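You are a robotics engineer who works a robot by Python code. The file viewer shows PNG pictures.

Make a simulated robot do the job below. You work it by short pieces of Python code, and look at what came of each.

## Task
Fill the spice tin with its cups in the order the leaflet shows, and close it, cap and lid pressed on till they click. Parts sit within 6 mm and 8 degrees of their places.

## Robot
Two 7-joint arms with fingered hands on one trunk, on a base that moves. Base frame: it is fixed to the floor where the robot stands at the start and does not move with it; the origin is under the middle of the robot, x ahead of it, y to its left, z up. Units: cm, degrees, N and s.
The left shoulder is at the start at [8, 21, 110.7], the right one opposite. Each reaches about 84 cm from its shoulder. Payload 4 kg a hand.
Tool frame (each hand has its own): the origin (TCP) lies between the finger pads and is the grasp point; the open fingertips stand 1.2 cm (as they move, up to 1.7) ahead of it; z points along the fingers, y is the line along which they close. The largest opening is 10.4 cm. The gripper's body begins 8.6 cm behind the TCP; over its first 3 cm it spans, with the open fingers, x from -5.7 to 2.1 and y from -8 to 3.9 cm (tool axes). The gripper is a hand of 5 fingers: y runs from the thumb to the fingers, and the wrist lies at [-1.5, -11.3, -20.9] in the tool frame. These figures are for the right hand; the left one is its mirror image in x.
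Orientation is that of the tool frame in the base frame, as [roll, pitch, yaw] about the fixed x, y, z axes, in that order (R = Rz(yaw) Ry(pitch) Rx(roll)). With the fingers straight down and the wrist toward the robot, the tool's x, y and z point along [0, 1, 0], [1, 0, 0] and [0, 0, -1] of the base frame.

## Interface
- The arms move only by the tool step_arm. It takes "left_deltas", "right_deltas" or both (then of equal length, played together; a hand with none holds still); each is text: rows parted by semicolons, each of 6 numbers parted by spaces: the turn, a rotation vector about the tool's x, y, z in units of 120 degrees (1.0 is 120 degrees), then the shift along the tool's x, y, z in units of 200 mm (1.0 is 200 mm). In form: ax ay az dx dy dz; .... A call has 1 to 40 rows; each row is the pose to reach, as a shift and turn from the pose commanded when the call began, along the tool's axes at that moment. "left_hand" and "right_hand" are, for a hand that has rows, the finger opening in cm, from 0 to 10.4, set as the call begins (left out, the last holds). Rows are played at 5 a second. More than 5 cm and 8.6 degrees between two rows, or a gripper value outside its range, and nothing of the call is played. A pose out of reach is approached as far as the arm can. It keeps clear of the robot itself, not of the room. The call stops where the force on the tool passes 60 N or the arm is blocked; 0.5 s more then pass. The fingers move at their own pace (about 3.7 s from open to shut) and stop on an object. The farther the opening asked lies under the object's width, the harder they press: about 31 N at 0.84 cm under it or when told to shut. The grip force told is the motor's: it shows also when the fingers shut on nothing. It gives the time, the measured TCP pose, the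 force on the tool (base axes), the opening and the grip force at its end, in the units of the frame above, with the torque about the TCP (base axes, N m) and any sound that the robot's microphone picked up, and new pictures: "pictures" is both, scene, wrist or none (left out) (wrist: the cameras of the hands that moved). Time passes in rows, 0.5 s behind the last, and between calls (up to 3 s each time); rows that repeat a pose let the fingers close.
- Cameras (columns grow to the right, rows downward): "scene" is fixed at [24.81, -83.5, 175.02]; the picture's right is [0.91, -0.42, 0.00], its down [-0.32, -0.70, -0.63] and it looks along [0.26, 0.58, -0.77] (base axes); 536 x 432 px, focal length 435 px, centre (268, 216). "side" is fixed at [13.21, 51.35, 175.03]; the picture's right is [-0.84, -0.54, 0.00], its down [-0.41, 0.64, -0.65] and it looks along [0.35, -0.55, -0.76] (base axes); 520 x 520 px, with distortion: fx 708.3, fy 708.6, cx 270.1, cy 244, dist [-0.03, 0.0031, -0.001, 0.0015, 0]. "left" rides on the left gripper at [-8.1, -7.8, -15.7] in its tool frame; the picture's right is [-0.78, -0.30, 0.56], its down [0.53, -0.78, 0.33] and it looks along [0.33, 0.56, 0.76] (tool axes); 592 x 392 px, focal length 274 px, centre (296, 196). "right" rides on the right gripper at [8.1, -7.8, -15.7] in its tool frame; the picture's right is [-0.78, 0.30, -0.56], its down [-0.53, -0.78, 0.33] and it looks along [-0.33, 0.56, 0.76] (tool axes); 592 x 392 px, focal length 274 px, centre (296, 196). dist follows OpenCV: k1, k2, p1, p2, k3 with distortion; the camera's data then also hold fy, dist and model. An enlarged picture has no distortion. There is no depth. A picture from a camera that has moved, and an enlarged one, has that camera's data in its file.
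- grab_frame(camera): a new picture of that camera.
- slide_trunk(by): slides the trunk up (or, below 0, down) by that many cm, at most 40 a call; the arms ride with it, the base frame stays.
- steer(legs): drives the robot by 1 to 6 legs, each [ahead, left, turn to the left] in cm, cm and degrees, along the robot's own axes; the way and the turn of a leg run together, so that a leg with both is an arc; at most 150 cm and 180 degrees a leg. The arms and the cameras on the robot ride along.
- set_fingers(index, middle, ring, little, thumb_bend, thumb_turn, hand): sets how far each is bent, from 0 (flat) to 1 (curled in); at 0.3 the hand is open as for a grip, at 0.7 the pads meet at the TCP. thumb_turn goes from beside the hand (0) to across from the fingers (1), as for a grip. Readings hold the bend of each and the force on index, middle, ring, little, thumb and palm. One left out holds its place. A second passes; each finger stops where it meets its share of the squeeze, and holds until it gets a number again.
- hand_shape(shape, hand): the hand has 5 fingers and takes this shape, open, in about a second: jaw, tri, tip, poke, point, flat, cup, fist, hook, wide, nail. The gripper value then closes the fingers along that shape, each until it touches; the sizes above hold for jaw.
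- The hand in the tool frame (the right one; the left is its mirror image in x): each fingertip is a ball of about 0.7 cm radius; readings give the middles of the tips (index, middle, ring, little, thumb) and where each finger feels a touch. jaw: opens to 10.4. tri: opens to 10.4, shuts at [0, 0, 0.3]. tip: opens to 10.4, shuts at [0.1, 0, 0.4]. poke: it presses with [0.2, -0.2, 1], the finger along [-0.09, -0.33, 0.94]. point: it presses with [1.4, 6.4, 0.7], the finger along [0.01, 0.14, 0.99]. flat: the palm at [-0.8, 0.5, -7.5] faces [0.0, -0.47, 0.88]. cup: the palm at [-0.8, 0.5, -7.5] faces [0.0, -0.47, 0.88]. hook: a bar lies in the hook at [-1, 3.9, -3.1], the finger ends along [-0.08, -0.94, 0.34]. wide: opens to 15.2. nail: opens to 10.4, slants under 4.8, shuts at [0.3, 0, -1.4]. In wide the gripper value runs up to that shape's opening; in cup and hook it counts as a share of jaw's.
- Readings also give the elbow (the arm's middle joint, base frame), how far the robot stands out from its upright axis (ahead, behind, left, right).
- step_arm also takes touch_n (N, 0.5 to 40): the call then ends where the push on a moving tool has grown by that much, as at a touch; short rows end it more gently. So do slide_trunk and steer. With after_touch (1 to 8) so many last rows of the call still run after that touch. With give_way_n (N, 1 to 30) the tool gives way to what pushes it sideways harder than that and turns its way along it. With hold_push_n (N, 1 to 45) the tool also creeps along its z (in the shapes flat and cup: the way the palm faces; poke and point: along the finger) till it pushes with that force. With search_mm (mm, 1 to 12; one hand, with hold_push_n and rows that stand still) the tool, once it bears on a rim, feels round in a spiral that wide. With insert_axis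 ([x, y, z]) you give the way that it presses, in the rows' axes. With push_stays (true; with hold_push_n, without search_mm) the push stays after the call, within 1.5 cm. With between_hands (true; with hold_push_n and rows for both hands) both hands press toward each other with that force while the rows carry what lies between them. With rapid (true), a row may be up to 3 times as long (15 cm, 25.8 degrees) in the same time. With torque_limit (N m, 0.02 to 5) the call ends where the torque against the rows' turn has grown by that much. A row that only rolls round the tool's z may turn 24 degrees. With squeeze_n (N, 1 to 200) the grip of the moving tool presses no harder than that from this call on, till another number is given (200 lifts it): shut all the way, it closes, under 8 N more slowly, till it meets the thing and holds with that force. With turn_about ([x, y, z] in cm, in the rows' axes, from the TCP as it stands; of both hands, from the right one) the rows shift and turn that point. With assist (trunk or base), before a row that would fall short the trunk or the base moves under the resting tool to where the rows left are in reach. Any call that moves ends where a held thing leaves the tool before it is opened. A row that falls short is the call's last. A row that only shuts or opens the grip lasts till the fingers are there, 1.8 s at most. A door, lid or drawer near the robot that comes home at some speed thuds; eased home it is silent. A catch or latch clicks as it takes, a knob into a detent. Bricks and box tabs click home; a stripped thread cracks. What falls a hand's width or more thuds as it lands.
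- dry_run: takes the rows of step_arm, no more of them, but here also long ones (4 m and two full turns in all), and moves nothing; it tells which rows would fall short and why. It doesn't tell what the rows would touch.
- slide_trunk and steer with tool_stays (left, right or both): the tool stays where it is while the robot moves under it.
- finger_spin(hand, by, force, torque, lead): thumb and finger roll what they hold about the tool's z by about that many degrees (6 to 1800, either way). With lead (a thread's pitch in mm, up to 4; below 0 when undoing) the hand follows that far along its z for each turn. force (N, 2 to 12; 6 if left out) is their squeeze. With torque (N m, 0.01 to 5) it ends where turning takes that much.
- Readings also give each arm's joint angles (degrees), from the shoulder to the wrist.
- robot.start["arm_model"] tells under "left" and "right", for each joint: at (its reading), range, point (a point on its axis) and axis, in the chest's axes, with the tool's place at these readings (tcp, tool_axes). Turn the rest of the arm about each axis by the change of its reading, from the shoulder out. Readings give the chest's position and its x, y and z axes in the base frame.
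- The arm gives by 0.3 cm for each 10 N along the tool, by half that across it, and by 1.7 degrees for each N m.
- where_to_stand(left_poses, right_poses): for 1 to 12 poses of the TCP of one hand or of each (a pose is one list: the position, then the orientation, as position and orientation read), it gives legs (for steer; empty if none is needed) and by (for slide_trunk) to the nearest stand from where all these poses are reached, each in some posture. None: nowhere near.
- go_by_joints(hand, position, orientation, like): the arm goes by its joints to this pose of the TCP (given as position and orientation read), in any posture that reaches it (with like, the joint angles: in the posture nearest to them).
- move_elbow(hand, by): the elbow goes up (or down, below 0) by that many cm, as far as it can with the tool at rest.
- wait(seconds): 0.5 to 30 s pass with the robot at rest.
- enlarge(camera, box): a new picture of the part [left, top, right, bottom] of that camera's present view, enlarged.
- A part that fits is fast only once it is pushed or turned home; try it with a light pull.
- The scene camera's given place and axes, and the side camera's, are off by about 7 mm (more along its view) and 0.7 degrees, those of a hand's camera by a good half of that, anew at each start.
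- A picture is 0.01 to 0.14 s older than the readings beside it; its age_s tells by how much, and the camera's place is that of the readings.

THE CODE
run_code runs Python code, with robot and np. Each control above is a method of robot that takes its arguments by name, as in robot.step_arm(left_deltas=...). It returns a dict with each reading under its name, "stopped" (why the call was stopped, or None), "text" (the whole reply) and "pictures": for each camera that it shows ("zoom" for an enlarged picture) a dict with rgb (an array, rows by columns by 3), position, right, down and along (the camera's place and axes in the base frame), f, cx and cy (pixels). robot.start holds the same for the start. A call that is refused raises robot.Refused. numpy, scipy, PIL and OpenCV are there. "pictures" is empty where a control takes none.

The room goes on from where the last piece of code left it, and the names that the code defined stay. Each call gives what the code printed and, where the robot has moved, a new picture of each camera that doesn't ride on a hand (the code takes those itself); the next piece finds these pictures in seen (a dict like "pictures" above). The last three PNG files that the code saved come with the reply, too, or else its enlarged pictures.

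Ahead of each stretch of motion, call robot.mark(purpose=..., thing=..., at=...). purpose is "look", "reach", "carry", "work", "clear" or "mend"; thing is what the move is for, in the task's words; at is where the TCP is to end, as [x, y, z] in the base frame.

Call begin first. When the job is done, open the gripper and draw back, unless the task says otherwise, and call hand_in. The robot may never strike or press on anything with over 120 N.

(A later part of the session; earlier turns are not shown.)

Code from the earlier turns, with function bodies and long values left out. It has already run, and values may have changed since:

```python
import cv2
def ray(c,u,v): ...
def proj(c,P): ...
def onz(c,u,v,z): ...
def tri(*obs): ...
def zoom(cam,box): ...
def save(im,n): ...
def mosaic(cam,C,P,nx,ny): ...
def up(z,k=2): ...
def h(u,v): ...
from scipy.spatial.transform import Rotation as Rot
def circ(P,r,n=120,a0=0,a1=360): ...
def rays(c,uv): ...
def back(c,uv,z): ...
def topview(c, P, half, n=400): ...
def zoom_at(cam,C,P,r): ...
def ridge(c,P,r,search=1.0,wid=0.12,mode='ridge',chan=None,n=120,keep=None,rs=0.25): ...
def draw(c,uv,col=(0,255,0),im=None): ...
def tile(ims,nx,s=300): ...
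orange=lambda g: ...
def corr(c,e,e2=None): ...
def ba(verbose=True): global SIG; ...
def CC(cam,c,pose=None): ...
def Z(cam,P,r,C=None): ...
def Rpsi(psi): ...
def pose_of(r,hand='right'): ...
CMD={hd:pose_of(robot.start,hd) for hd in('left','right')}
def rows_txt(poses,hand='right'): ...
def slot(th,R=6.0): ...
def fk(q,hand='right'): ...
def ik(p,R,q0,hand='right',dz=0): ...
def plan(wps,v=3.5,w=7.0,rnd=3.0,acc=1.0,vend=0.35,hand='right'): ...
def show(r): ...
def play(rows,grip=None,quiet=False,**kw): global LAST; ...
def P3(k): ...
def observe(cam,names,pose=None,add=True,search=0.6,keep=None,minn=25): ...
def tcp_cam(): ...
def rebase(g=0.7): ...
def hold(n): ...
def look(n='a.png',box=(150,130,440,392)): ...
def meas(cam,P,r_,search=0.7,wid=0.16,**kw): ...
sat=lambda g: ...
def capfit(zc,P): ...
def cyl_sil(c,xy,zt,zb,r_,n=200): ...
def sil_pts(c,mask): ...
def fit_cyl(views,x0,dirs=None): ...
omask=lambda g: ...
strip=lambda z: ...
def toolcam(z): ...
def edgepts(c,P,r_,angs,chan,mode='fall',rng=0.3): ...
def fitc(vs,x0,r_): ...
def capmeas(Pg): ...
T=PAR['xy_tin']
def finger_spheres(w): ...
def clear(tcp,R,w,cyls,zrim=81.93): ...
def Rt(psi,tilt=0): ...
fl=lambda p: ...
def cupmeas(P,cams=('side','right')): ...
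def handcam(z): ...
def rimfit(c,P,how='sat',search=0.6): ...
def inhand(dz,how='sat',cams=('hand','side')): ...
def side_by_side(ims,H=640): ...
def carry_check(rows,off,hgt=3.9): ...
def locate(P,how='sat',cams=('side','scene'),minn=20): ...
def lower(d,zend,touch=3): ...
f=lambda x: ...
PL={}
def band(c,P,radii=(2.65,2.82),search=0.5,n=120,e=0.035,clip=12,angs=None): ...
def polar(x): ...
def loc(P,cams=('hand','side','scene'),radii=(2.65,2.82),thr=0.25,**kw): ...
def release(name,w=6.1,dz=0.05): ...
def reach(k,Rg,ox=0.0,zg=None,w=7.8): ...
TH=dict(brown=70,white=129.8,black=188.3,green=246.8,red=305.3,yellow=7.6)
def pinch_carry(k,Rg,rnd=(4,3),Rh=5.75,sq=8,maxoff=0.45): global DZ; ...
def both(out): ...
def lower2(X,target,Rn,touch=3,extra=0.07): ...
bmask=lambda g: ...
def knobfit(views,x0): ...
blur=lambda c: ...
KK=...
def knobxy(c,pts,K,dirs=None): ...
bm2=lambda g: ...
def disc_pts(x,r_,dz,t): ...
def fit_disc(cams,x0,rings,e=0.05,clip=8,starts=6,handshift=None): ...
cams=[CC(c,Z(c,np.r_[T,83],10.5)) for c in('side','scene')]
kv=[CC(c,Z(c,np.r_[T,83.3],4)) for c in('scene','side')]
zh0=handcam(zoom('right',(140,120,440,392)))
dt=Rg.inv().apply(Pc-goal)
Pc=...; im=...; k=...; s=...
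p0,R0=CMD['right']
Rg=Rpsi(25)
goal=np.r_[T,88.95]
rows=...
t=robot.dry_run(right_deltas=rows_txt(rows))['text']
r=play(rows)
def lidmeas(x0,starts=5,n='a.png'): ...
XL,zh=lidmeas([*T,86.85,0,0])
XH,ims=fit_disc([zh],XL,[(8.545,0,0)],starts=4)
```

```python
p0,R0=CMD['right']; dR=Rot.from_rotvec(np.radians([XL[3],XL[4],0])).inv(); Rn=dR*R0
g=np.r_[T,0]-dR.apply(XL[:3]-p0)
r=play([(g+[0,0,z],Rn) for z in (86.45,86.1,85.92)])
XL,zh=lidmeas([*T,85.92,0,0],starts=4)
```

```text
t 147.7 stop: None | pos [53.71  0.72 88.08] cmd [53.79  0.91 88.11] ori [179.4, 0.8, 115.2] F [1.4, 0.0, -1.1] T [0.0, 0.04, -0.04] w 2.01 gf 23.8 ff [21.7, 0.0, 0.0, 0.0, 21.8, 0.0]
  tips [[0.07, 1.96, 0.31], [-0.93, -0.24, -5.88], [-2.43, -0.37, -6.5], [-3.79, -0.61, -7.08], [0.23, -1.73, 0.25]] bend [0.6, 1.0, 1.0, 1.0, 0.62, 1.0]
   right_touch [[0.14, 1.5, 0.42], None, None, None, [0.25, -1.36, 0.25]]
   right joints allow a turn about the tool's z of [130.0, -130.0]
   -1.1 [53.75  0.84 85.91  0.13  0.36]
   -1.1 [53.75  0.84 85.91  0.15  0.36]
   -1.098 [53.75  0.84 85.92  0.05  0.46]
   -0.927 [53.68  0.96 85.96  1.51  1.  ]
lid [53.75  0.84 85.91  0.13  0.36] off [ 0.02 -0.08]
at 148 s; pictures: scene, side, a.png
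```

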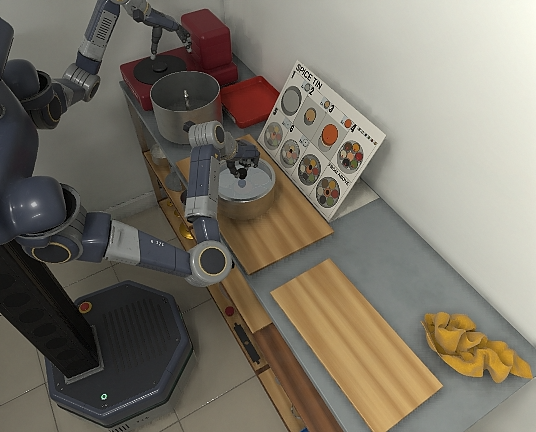

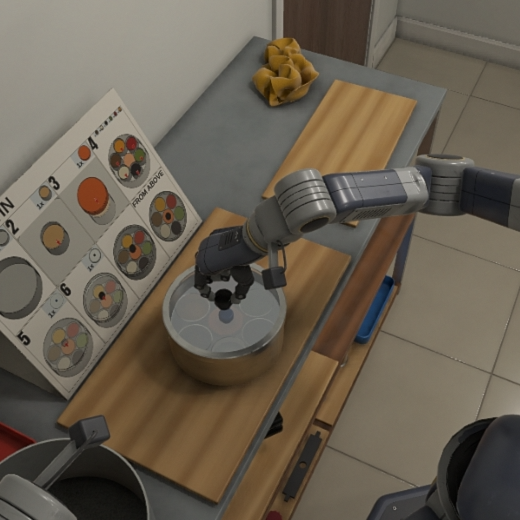

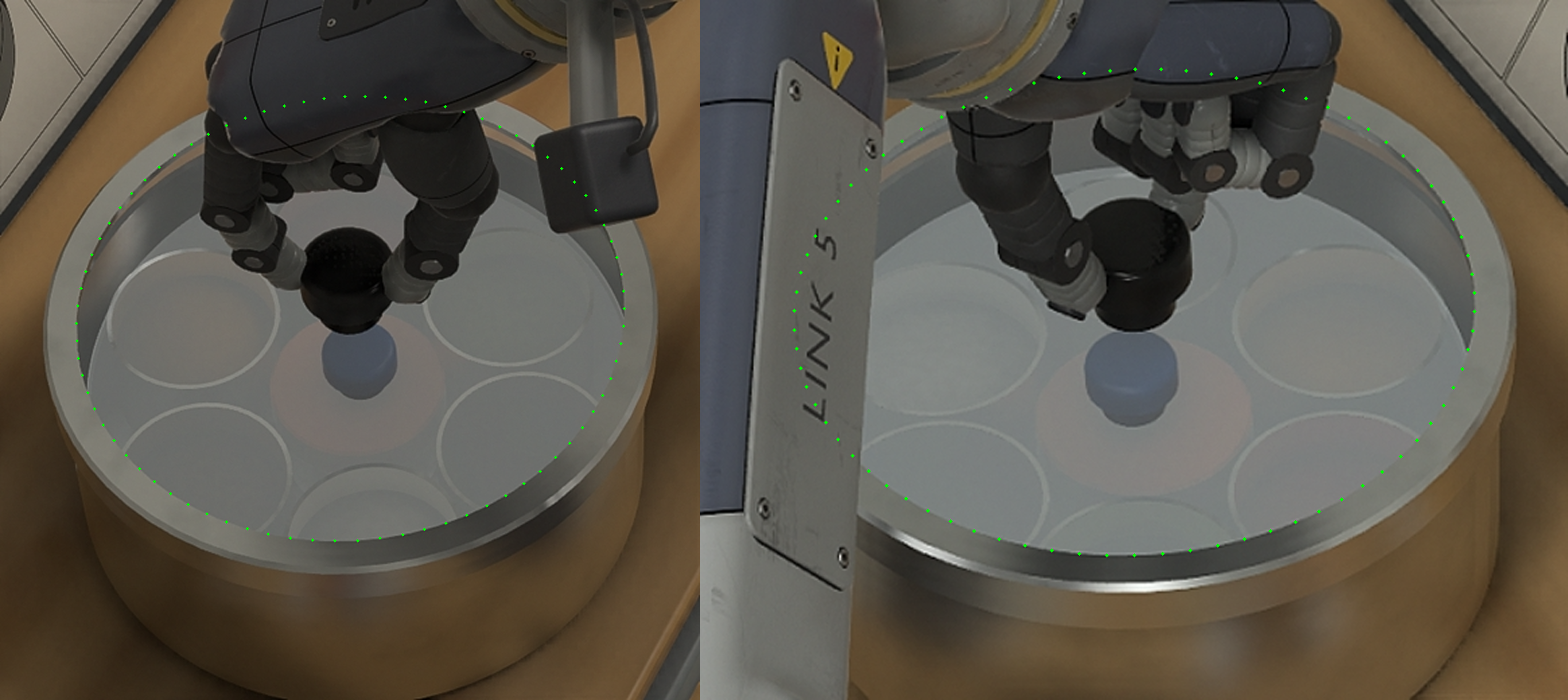

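```python
p0,R0=CMD['right']; dR=Rot.from_rotvec(np.radians([XL[3],XL[4],0])*0.5).inv(); Rn=dR*R0
g=np.r_[T,0]-dR.apply(XL[:3]-p0)
robot.mark(purpose='work',thing='lid',at=fl(g+[0,0,84.4]))
r=play([(g+[0,0,z],Rn) for z in (85.8,85.6,85.4,85.15,84.9,84.7,84.5,84.35,84.2)],touch_n=12)
XL,zh=lidmeas([*T,r['right_position'][2]-2.05,0,0],starts=5); save(up(zh),'b.png')
```

```text
t 149.7 stop: None | pos [53.59  0.74 86.82] cmd [53.77  1.   86.4 ] ori [179.1, 1.2, 115.1] F [0.7, -1.1, 2.9] T [-0.02, 0.05, 0.0] w 1.98 gf 24.1 ff [21.9, 0.0, 0.1, 0.0, 22.3, 0.1]
  tips [[0.07, 1.92, 0.34], [-0.93, -0.24, -5.88], [-2.43, -0.37, -6.5], [-3.79, -0.61, -7.08], [0.32, -1.84, 0.31]] bend [0.61, 1.0, 1.0, 1.0, 0.62, 1.0]
   right_touch [[-0.01, 1.54, 0.41], None, None, None, [0.34, -1.3, 0.28]]
   right joints allow a turn about the tool's z of [140.0, -130.0]
   -1.127 [53.68  0.88 84.55  0.05  0.02]
   -1.127 [53.68  0.88 84.54  0.06  0.01]
   -1.127 [53.68  0.88 84.55  0.04  0.  ]
   -1.034 [53.67  0.94 84.56  0.8   0.06]
lid [53.68  0.88 84.55  0.05  0.02] off [-0.06 -0.04]
at 150 s; pictures: scene, side, a.png, b.png
```

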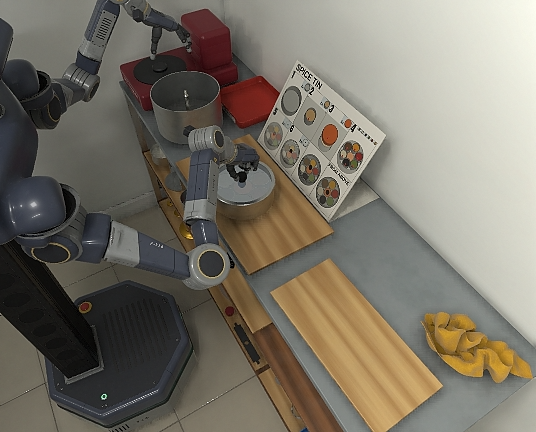

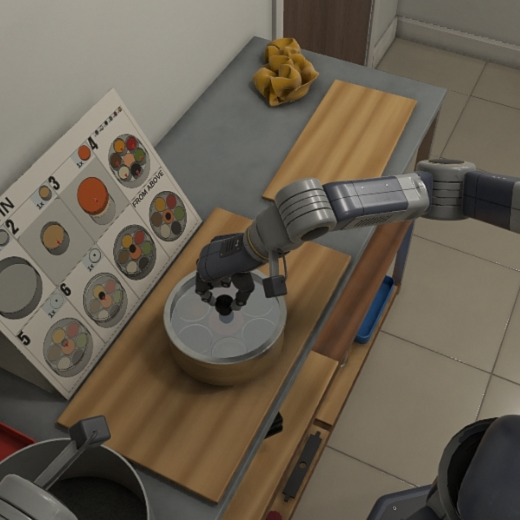

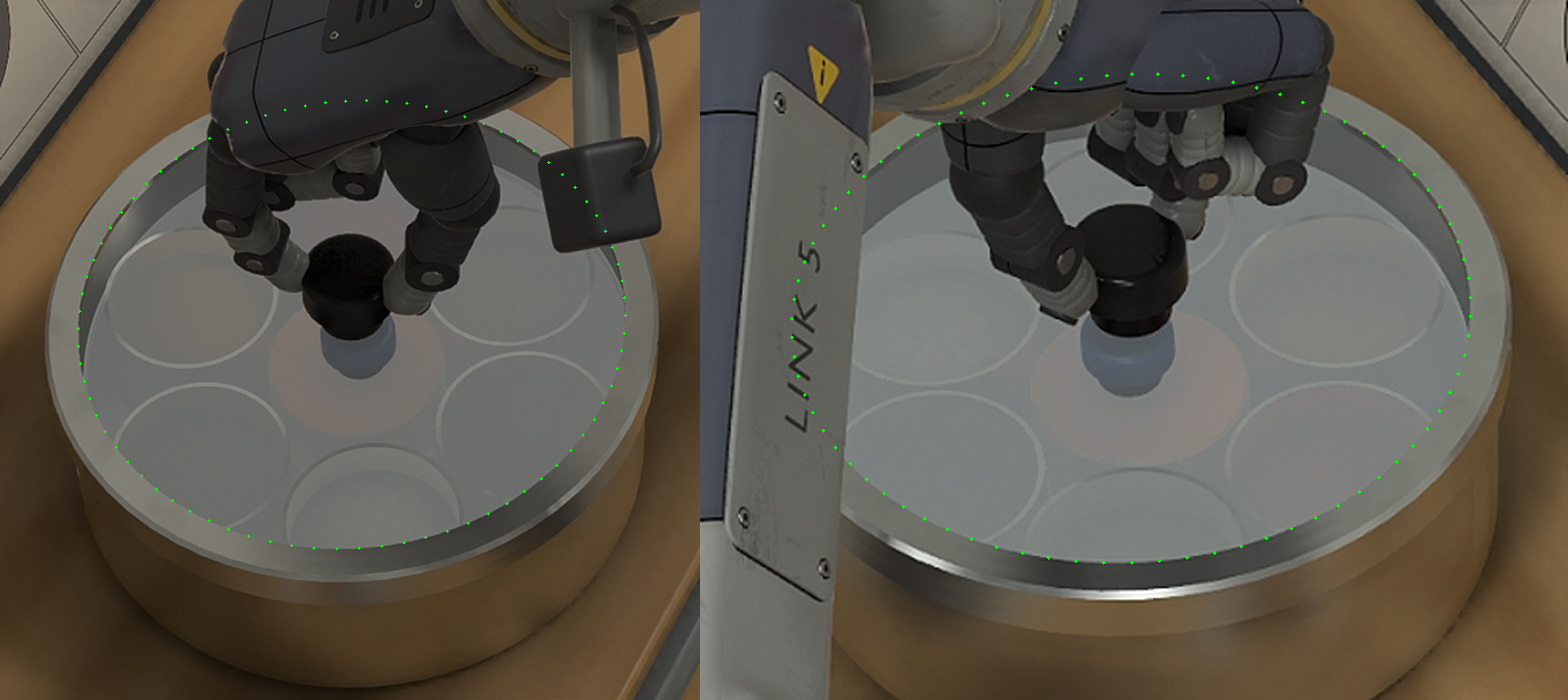

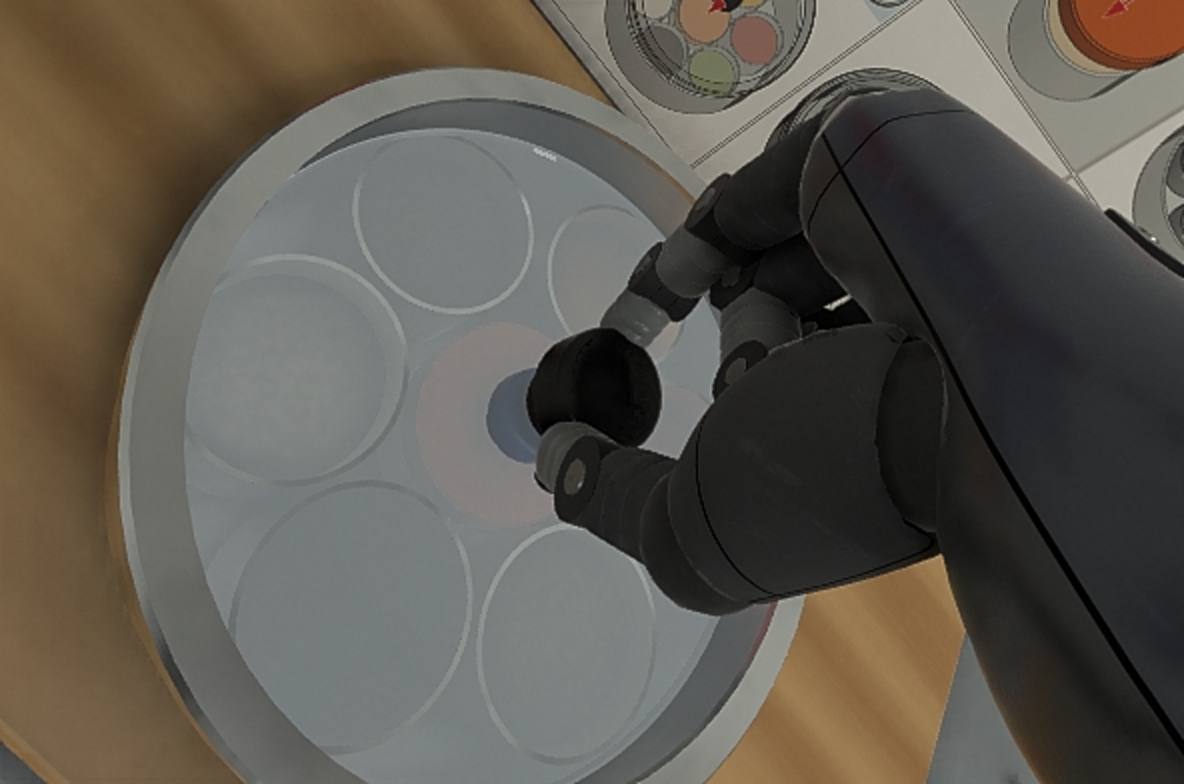

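```python
p0,R0=CMD['right']
r=play([(p0-[0.03,0.05,d],R0) for d in (0.15,0.32,0.5,0.68,0.85,1.0,1.1)],touch_n=26)
XL,zh=lidmeas([*T,84.45,0,0],starts=4); save(up(zh),'b.png')
```

```text
t 151.3 stop: None | pos [53.65  0.94 86.52] cmd [53.74  0.95 85.3 ] ori [178.6, 1.1, 115.1] F [-2.1, 0.2, 20.0] T [0.01, 0.13, -0.01] w 2.13 gf 23.7 ff [24.8, 0.0, 0.1, 0.0, 28.2, 0.0]
  tips [[0.07, 1.92, 0.34], [-0.93, -0.24, -5.88], [-2.43, -0.37, -6.5], [-3.79, -0.61, -7.08], [0.32, -1.84, 0.31]] bend [0.61, 1.0, 1.0, 1.0, 0.62, 1.0]
   right_touch [[0.01, 1.57, 0.48], None, None, None, [0.2, -1.29, 0.35]]
   right joints allow a turn about the tool's z of [140.0, -130.0]
   heard snap
   -1.138 [53.7   0.91 84.44  0.01  0.01]
   -1.138 [53.7   0.91 84.44  0.03  0.01]
   -1.137 [53.7   0.91 84.44  0.04  0.04]
   -1.135 [53.7   0.91 84.44  0.02  0.1 ]
lid [53.7   0.91 84.44  0.01  0.01] off [-0.04 -0.02]
at 151 s; pictures: scene, side, a.png, b.png
```

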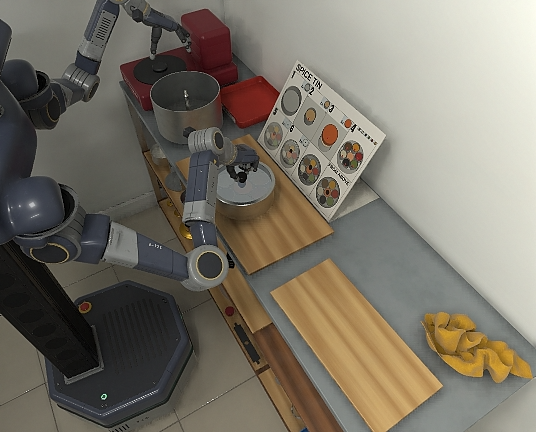

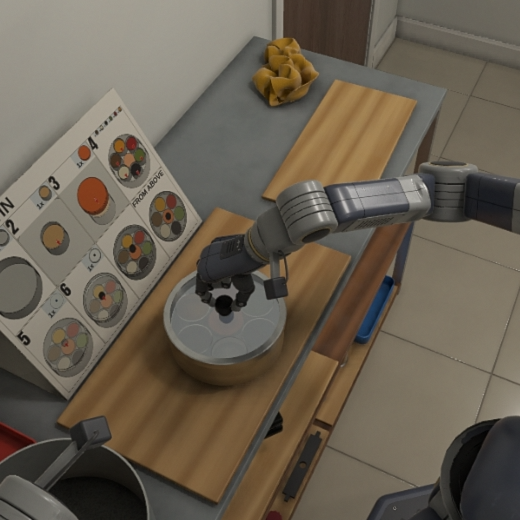

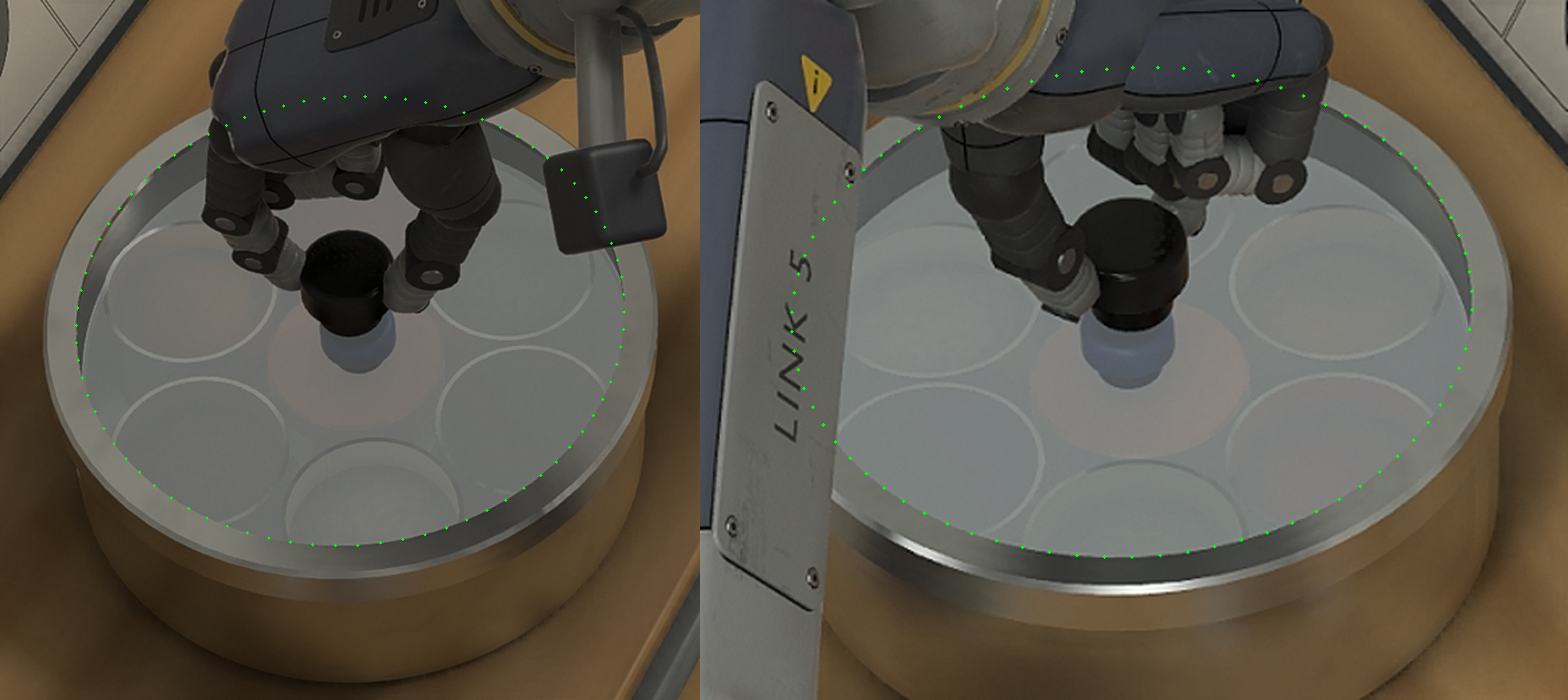

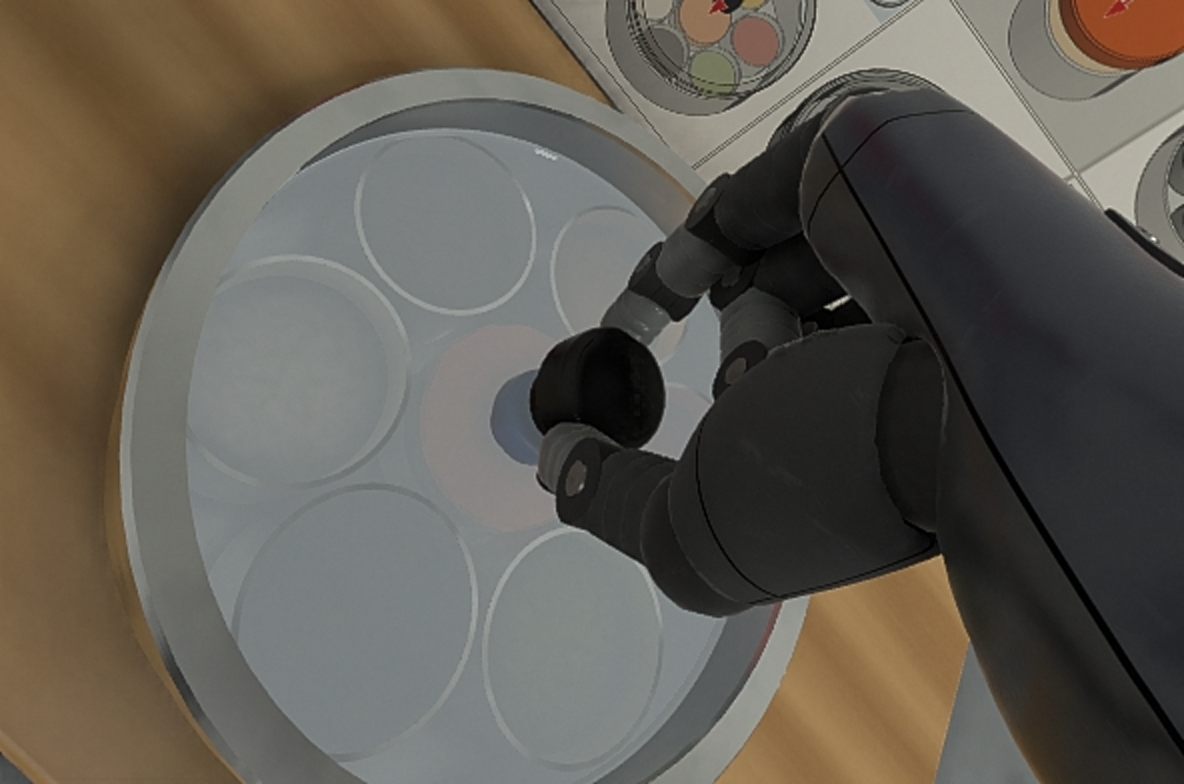

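```python
p0,R0=CMD['right']
robot.mark(purpose='work',thing='lid (light pull)',at=fl([p0[0],p0[1],86.85]))
r=play([(np.r_[p0[:2],z],R0) for z in (85.8,86.3,86.65,86.85,86.85,86.85)])
XL,zh=lidmeas([*T,84.5,0,0],starts=4)
```

```text
t 152.6 stop: None | pos [53.67  0.84 86.67] cmd [53.74  0.95 86.85] ori [179.3, 1.3, 115.1] F [1.3, 0.5, -7.2] T [0.03, -0.01, -0.01] w 2.08 gf 23.6 ff [21.4, 0.0, 0.0, 0.0, 20.6, 0.0]
  tips [[-0.05, 1.82, 0.42], [-0.93, -0.24, -5.88], [-2.43, -0.37, -6.5], [-3.79, -0.61, -7.08], [0.32, -1.84, 0.31]] bend [0.61, 1.0, 1.0, 1.0, 0.62, 1.0]
   left_mean force [-0.12, -0.11, 0.0]
   right_mean force [1.26, 1.51, -6.27]
   right_touch [[-0.02, 1.53, 0.4], None, None, None, [0.22, -1.31, 0.32]]
   right joints allow a turn about the tool's z of [140.0, -130.0]
   -1.133 [53.64  0.84 84.44 -0.11 -0.03]
   -1.132 [53.65  0.84 84.44 -0.07 -0.07]
   -0.943 [53.56  0.96 84.5   1.32  0.78]
   -0.943 [53.56  0.96 84.5   1.28  0.78]
lid [53.64  0.84 84.44 -0.11 -0.03] off [-0.09 -0.08]
at 153 s; pictures: scene, side, a.png
```

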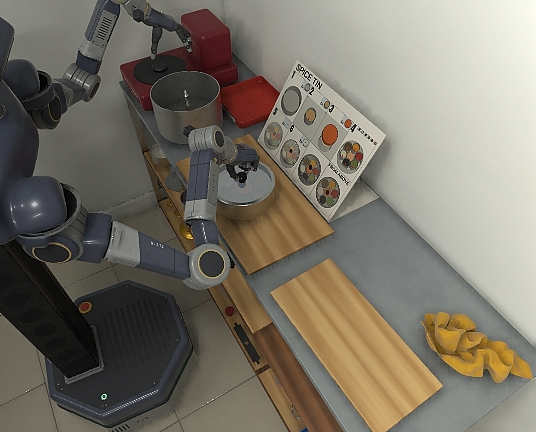

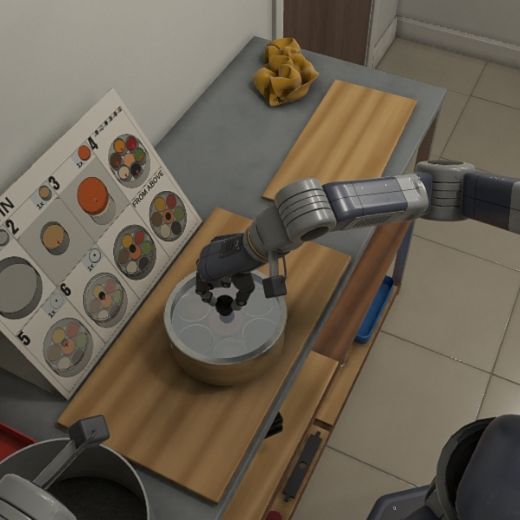

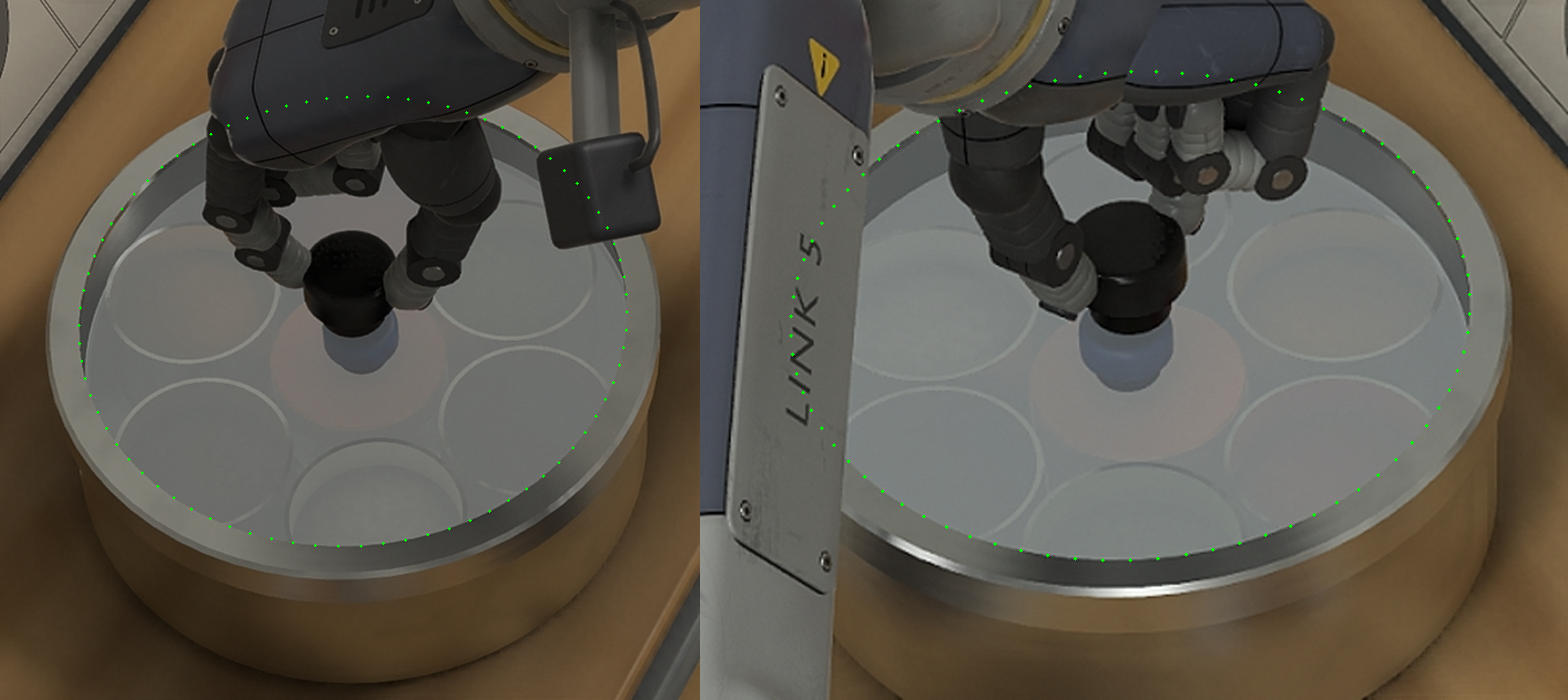

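```python
r=release('lid',w=5.5,dz=0.2)
p0,R0=CMD['right']; goal=np.array([44,-22,98.])
robot.mark(purpose='clear',thing='closed spice tin',at=fl(goal))
rows=plan([(p0+[0,0,8],R0),(goal,Rpsi(15))],v=3.5,rnd=[5])
t=robot.dry_run(right_deltas=rows_txt(rows))['text']; assert t.startswith('every row'),t
r=play(rows,grip=10.4)
XL,zh=lidmeas([53.65,0.85,84.44,0,0],starts=3)
T=XL[:2].copy()
for k in TH:
    print(k); o_,i_=loc(PL[k]-[.08,.07,0],cams=('side','scene'),search=0.3,clip=5,thr=0.1)
```

```text
t 154.0 stop: None | pos [53.58  0.81 86.65] cmd [53.74  0.95 86.65] ori [179.1, 1.3, 115.1] F [-0.1, 0.9, -0.4] T [0.03, 0.01, 0.0] w 5.59 gf 0.0 ff [0.1, 0.1, 0.0, 0.0, 0.1, 0.1]
  tips [[0.1, 3.51, 0.33], [-0.92, -0.41, -4.82], [-2.48, -0.62, -5.79], [-3.6, -0.83, -6.38], [0.02, -3.59, 0.26]] bend [0.48, 0.94, 0.97, 0.98, 0.48, 1.0]
   right joints allow a turn about the tool's z of [140.0, -130.0]
t 157.2 stop: None | pos [ 43.83 -22.14  97.97] cmd [ 44. -22.  98.] ori [180.0, 0.1, 105.2] F [1.2, -0.1, 0.1] T [-0.01, 0.01, 0.0] w 9.26 gf 0.0 ff [0.1, 0.0, 0.0, 0.0, 0.1, 0.1]
  tips [[-0.05, 5.81, 0.2], [-0.92, -0.4, -4.64], [-2.46, -0.78, -5.54], [-3.63, -0.81, -6.22], [0.03, -6.0, 0.21]] bend [0.31, 0.93, 0.95, 0.96, 0.33, 0.97]
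   right joints allow a turn about the tool's z of [70.0, -140.0]
   -1.221 [53.64  0.85 84.46 -0.01  0.06]
   -1.221 [53.64  0.85 84.46 -0.01  0.08]
   -1.221 [53.64  0.85 84.45 -0.    0.06]
lid [53.64  0.85 84.46 -0.01  0.06] off [-0.09 -0.07]
brown
  side [55.65  6.43 81.94] k 1.003 s 0.66 tool [24.45 18.61 16.06] R 5.93 th 70.3
  scene [55.64  6.43 81.94] k 1.000 s 0.52 tool [24.45 18.6  16.06] R 5.92 th 70.3
  both [55.64  6.43 81.94] 0.001 R 5.93 th 70.3
white
  side [49.8   5.41 81.94] k 1.001 s 0.50 tool [24.98 12.69 16.06] R 5.97 th 130.1
  scene [49.8   5.45 81.94] k 0.995 s 0.26 tool [25.01 12.71 16.06] R 5.99 th 129.9
  both [49.79  5.42 81.96] 0.005 R 5.98 th 130.1
black
  side [47.71 -0.01 81.94] k 1.004 s 0.66 tool [20.28  9.27 16.06] R 6.00 th 188.2
  scene [47.96  0.24 81.94] k 0.995 s 0.23 tool [20.46  9.58 16.06] R 5.72 th 186.1
  both [47.79  0.06 82.09] 0.127 R 5.91 th 187.7
green
  side [51.37 -4.59 81.95] k 1.001 s 0.71 tool [14.91 11.63 16.05] R 5.90 th 247.3
  scene [51.64 -4.69 81.95] k 1.005 s 0.35 tool [14.75 11.86 16.05] R 5.89 th 250.1
  both [51.54 -4.66 81.86] 0.121 R 5.90 th 249.1
red
  side [57.11 -3.94 81.95] k 1.001 s 0.53 tool [14.05 17.34 16.05] R 5.92 th 305.9
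  scene [57.1  -3.95 81.95] k 1.000 s 0.35 tool [14.05 17.33 16.05] R 5.92 th 305.8
  both [57.11 -3.94 81.95] 0.005 R 5.92 th 305.8
yellow
  side [59.57  1.61 81.95] k 1.003 s 0.81 tool [18.78 21.15 16.05] R 5.97 th 7.3
  scene [59.57  1.62 81.95] k 1.000 s 0.53 tool [18.78 21.15 16.05] R 5.97 th 7.4
  both [59.57  1.61 81.95] 0.001 R 5.97 th 7.3
at 159 s; pictures: scene, side, a.png
```

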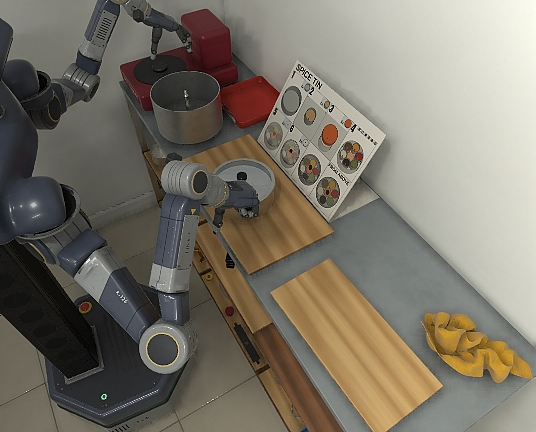

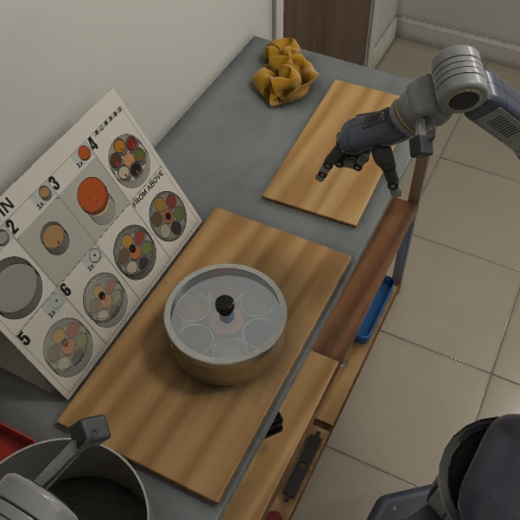

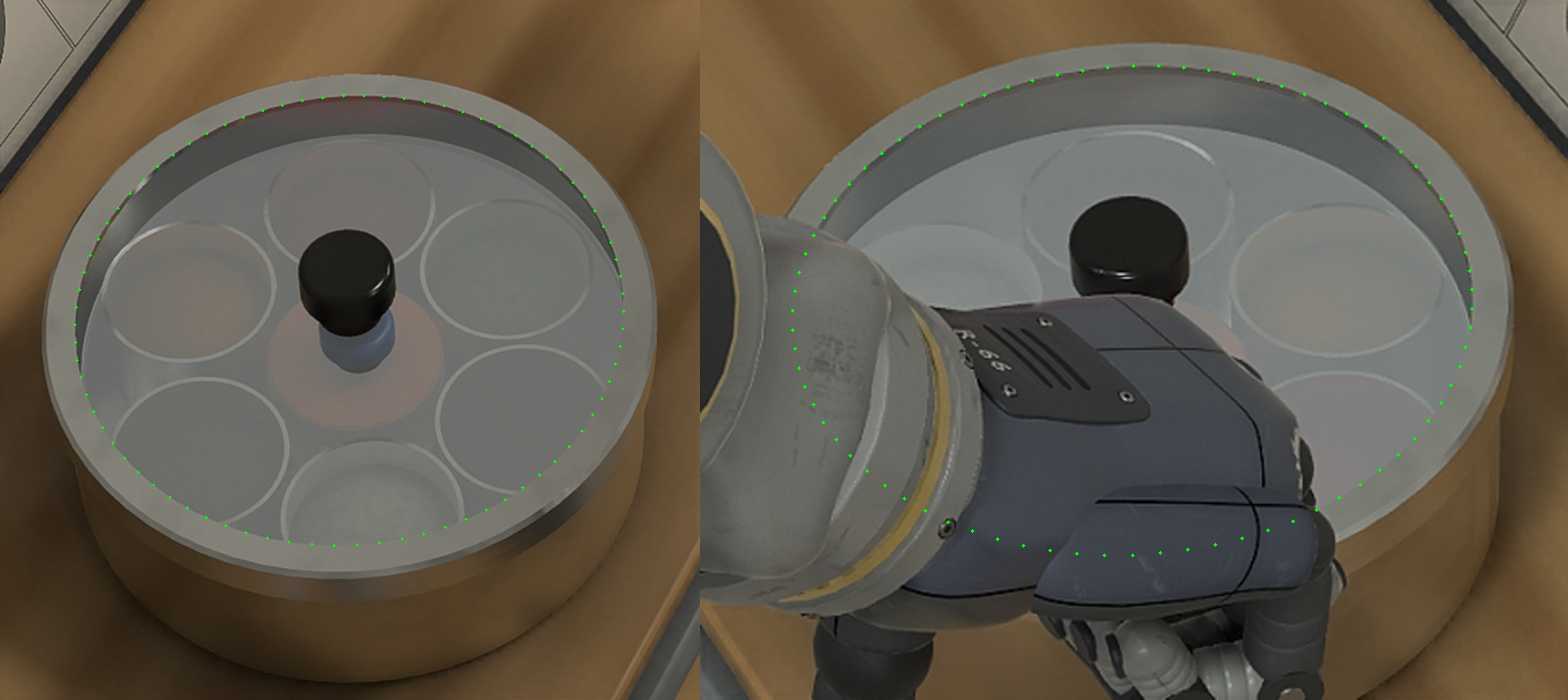

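Request:
hand_in()

```text
Handed in.
```

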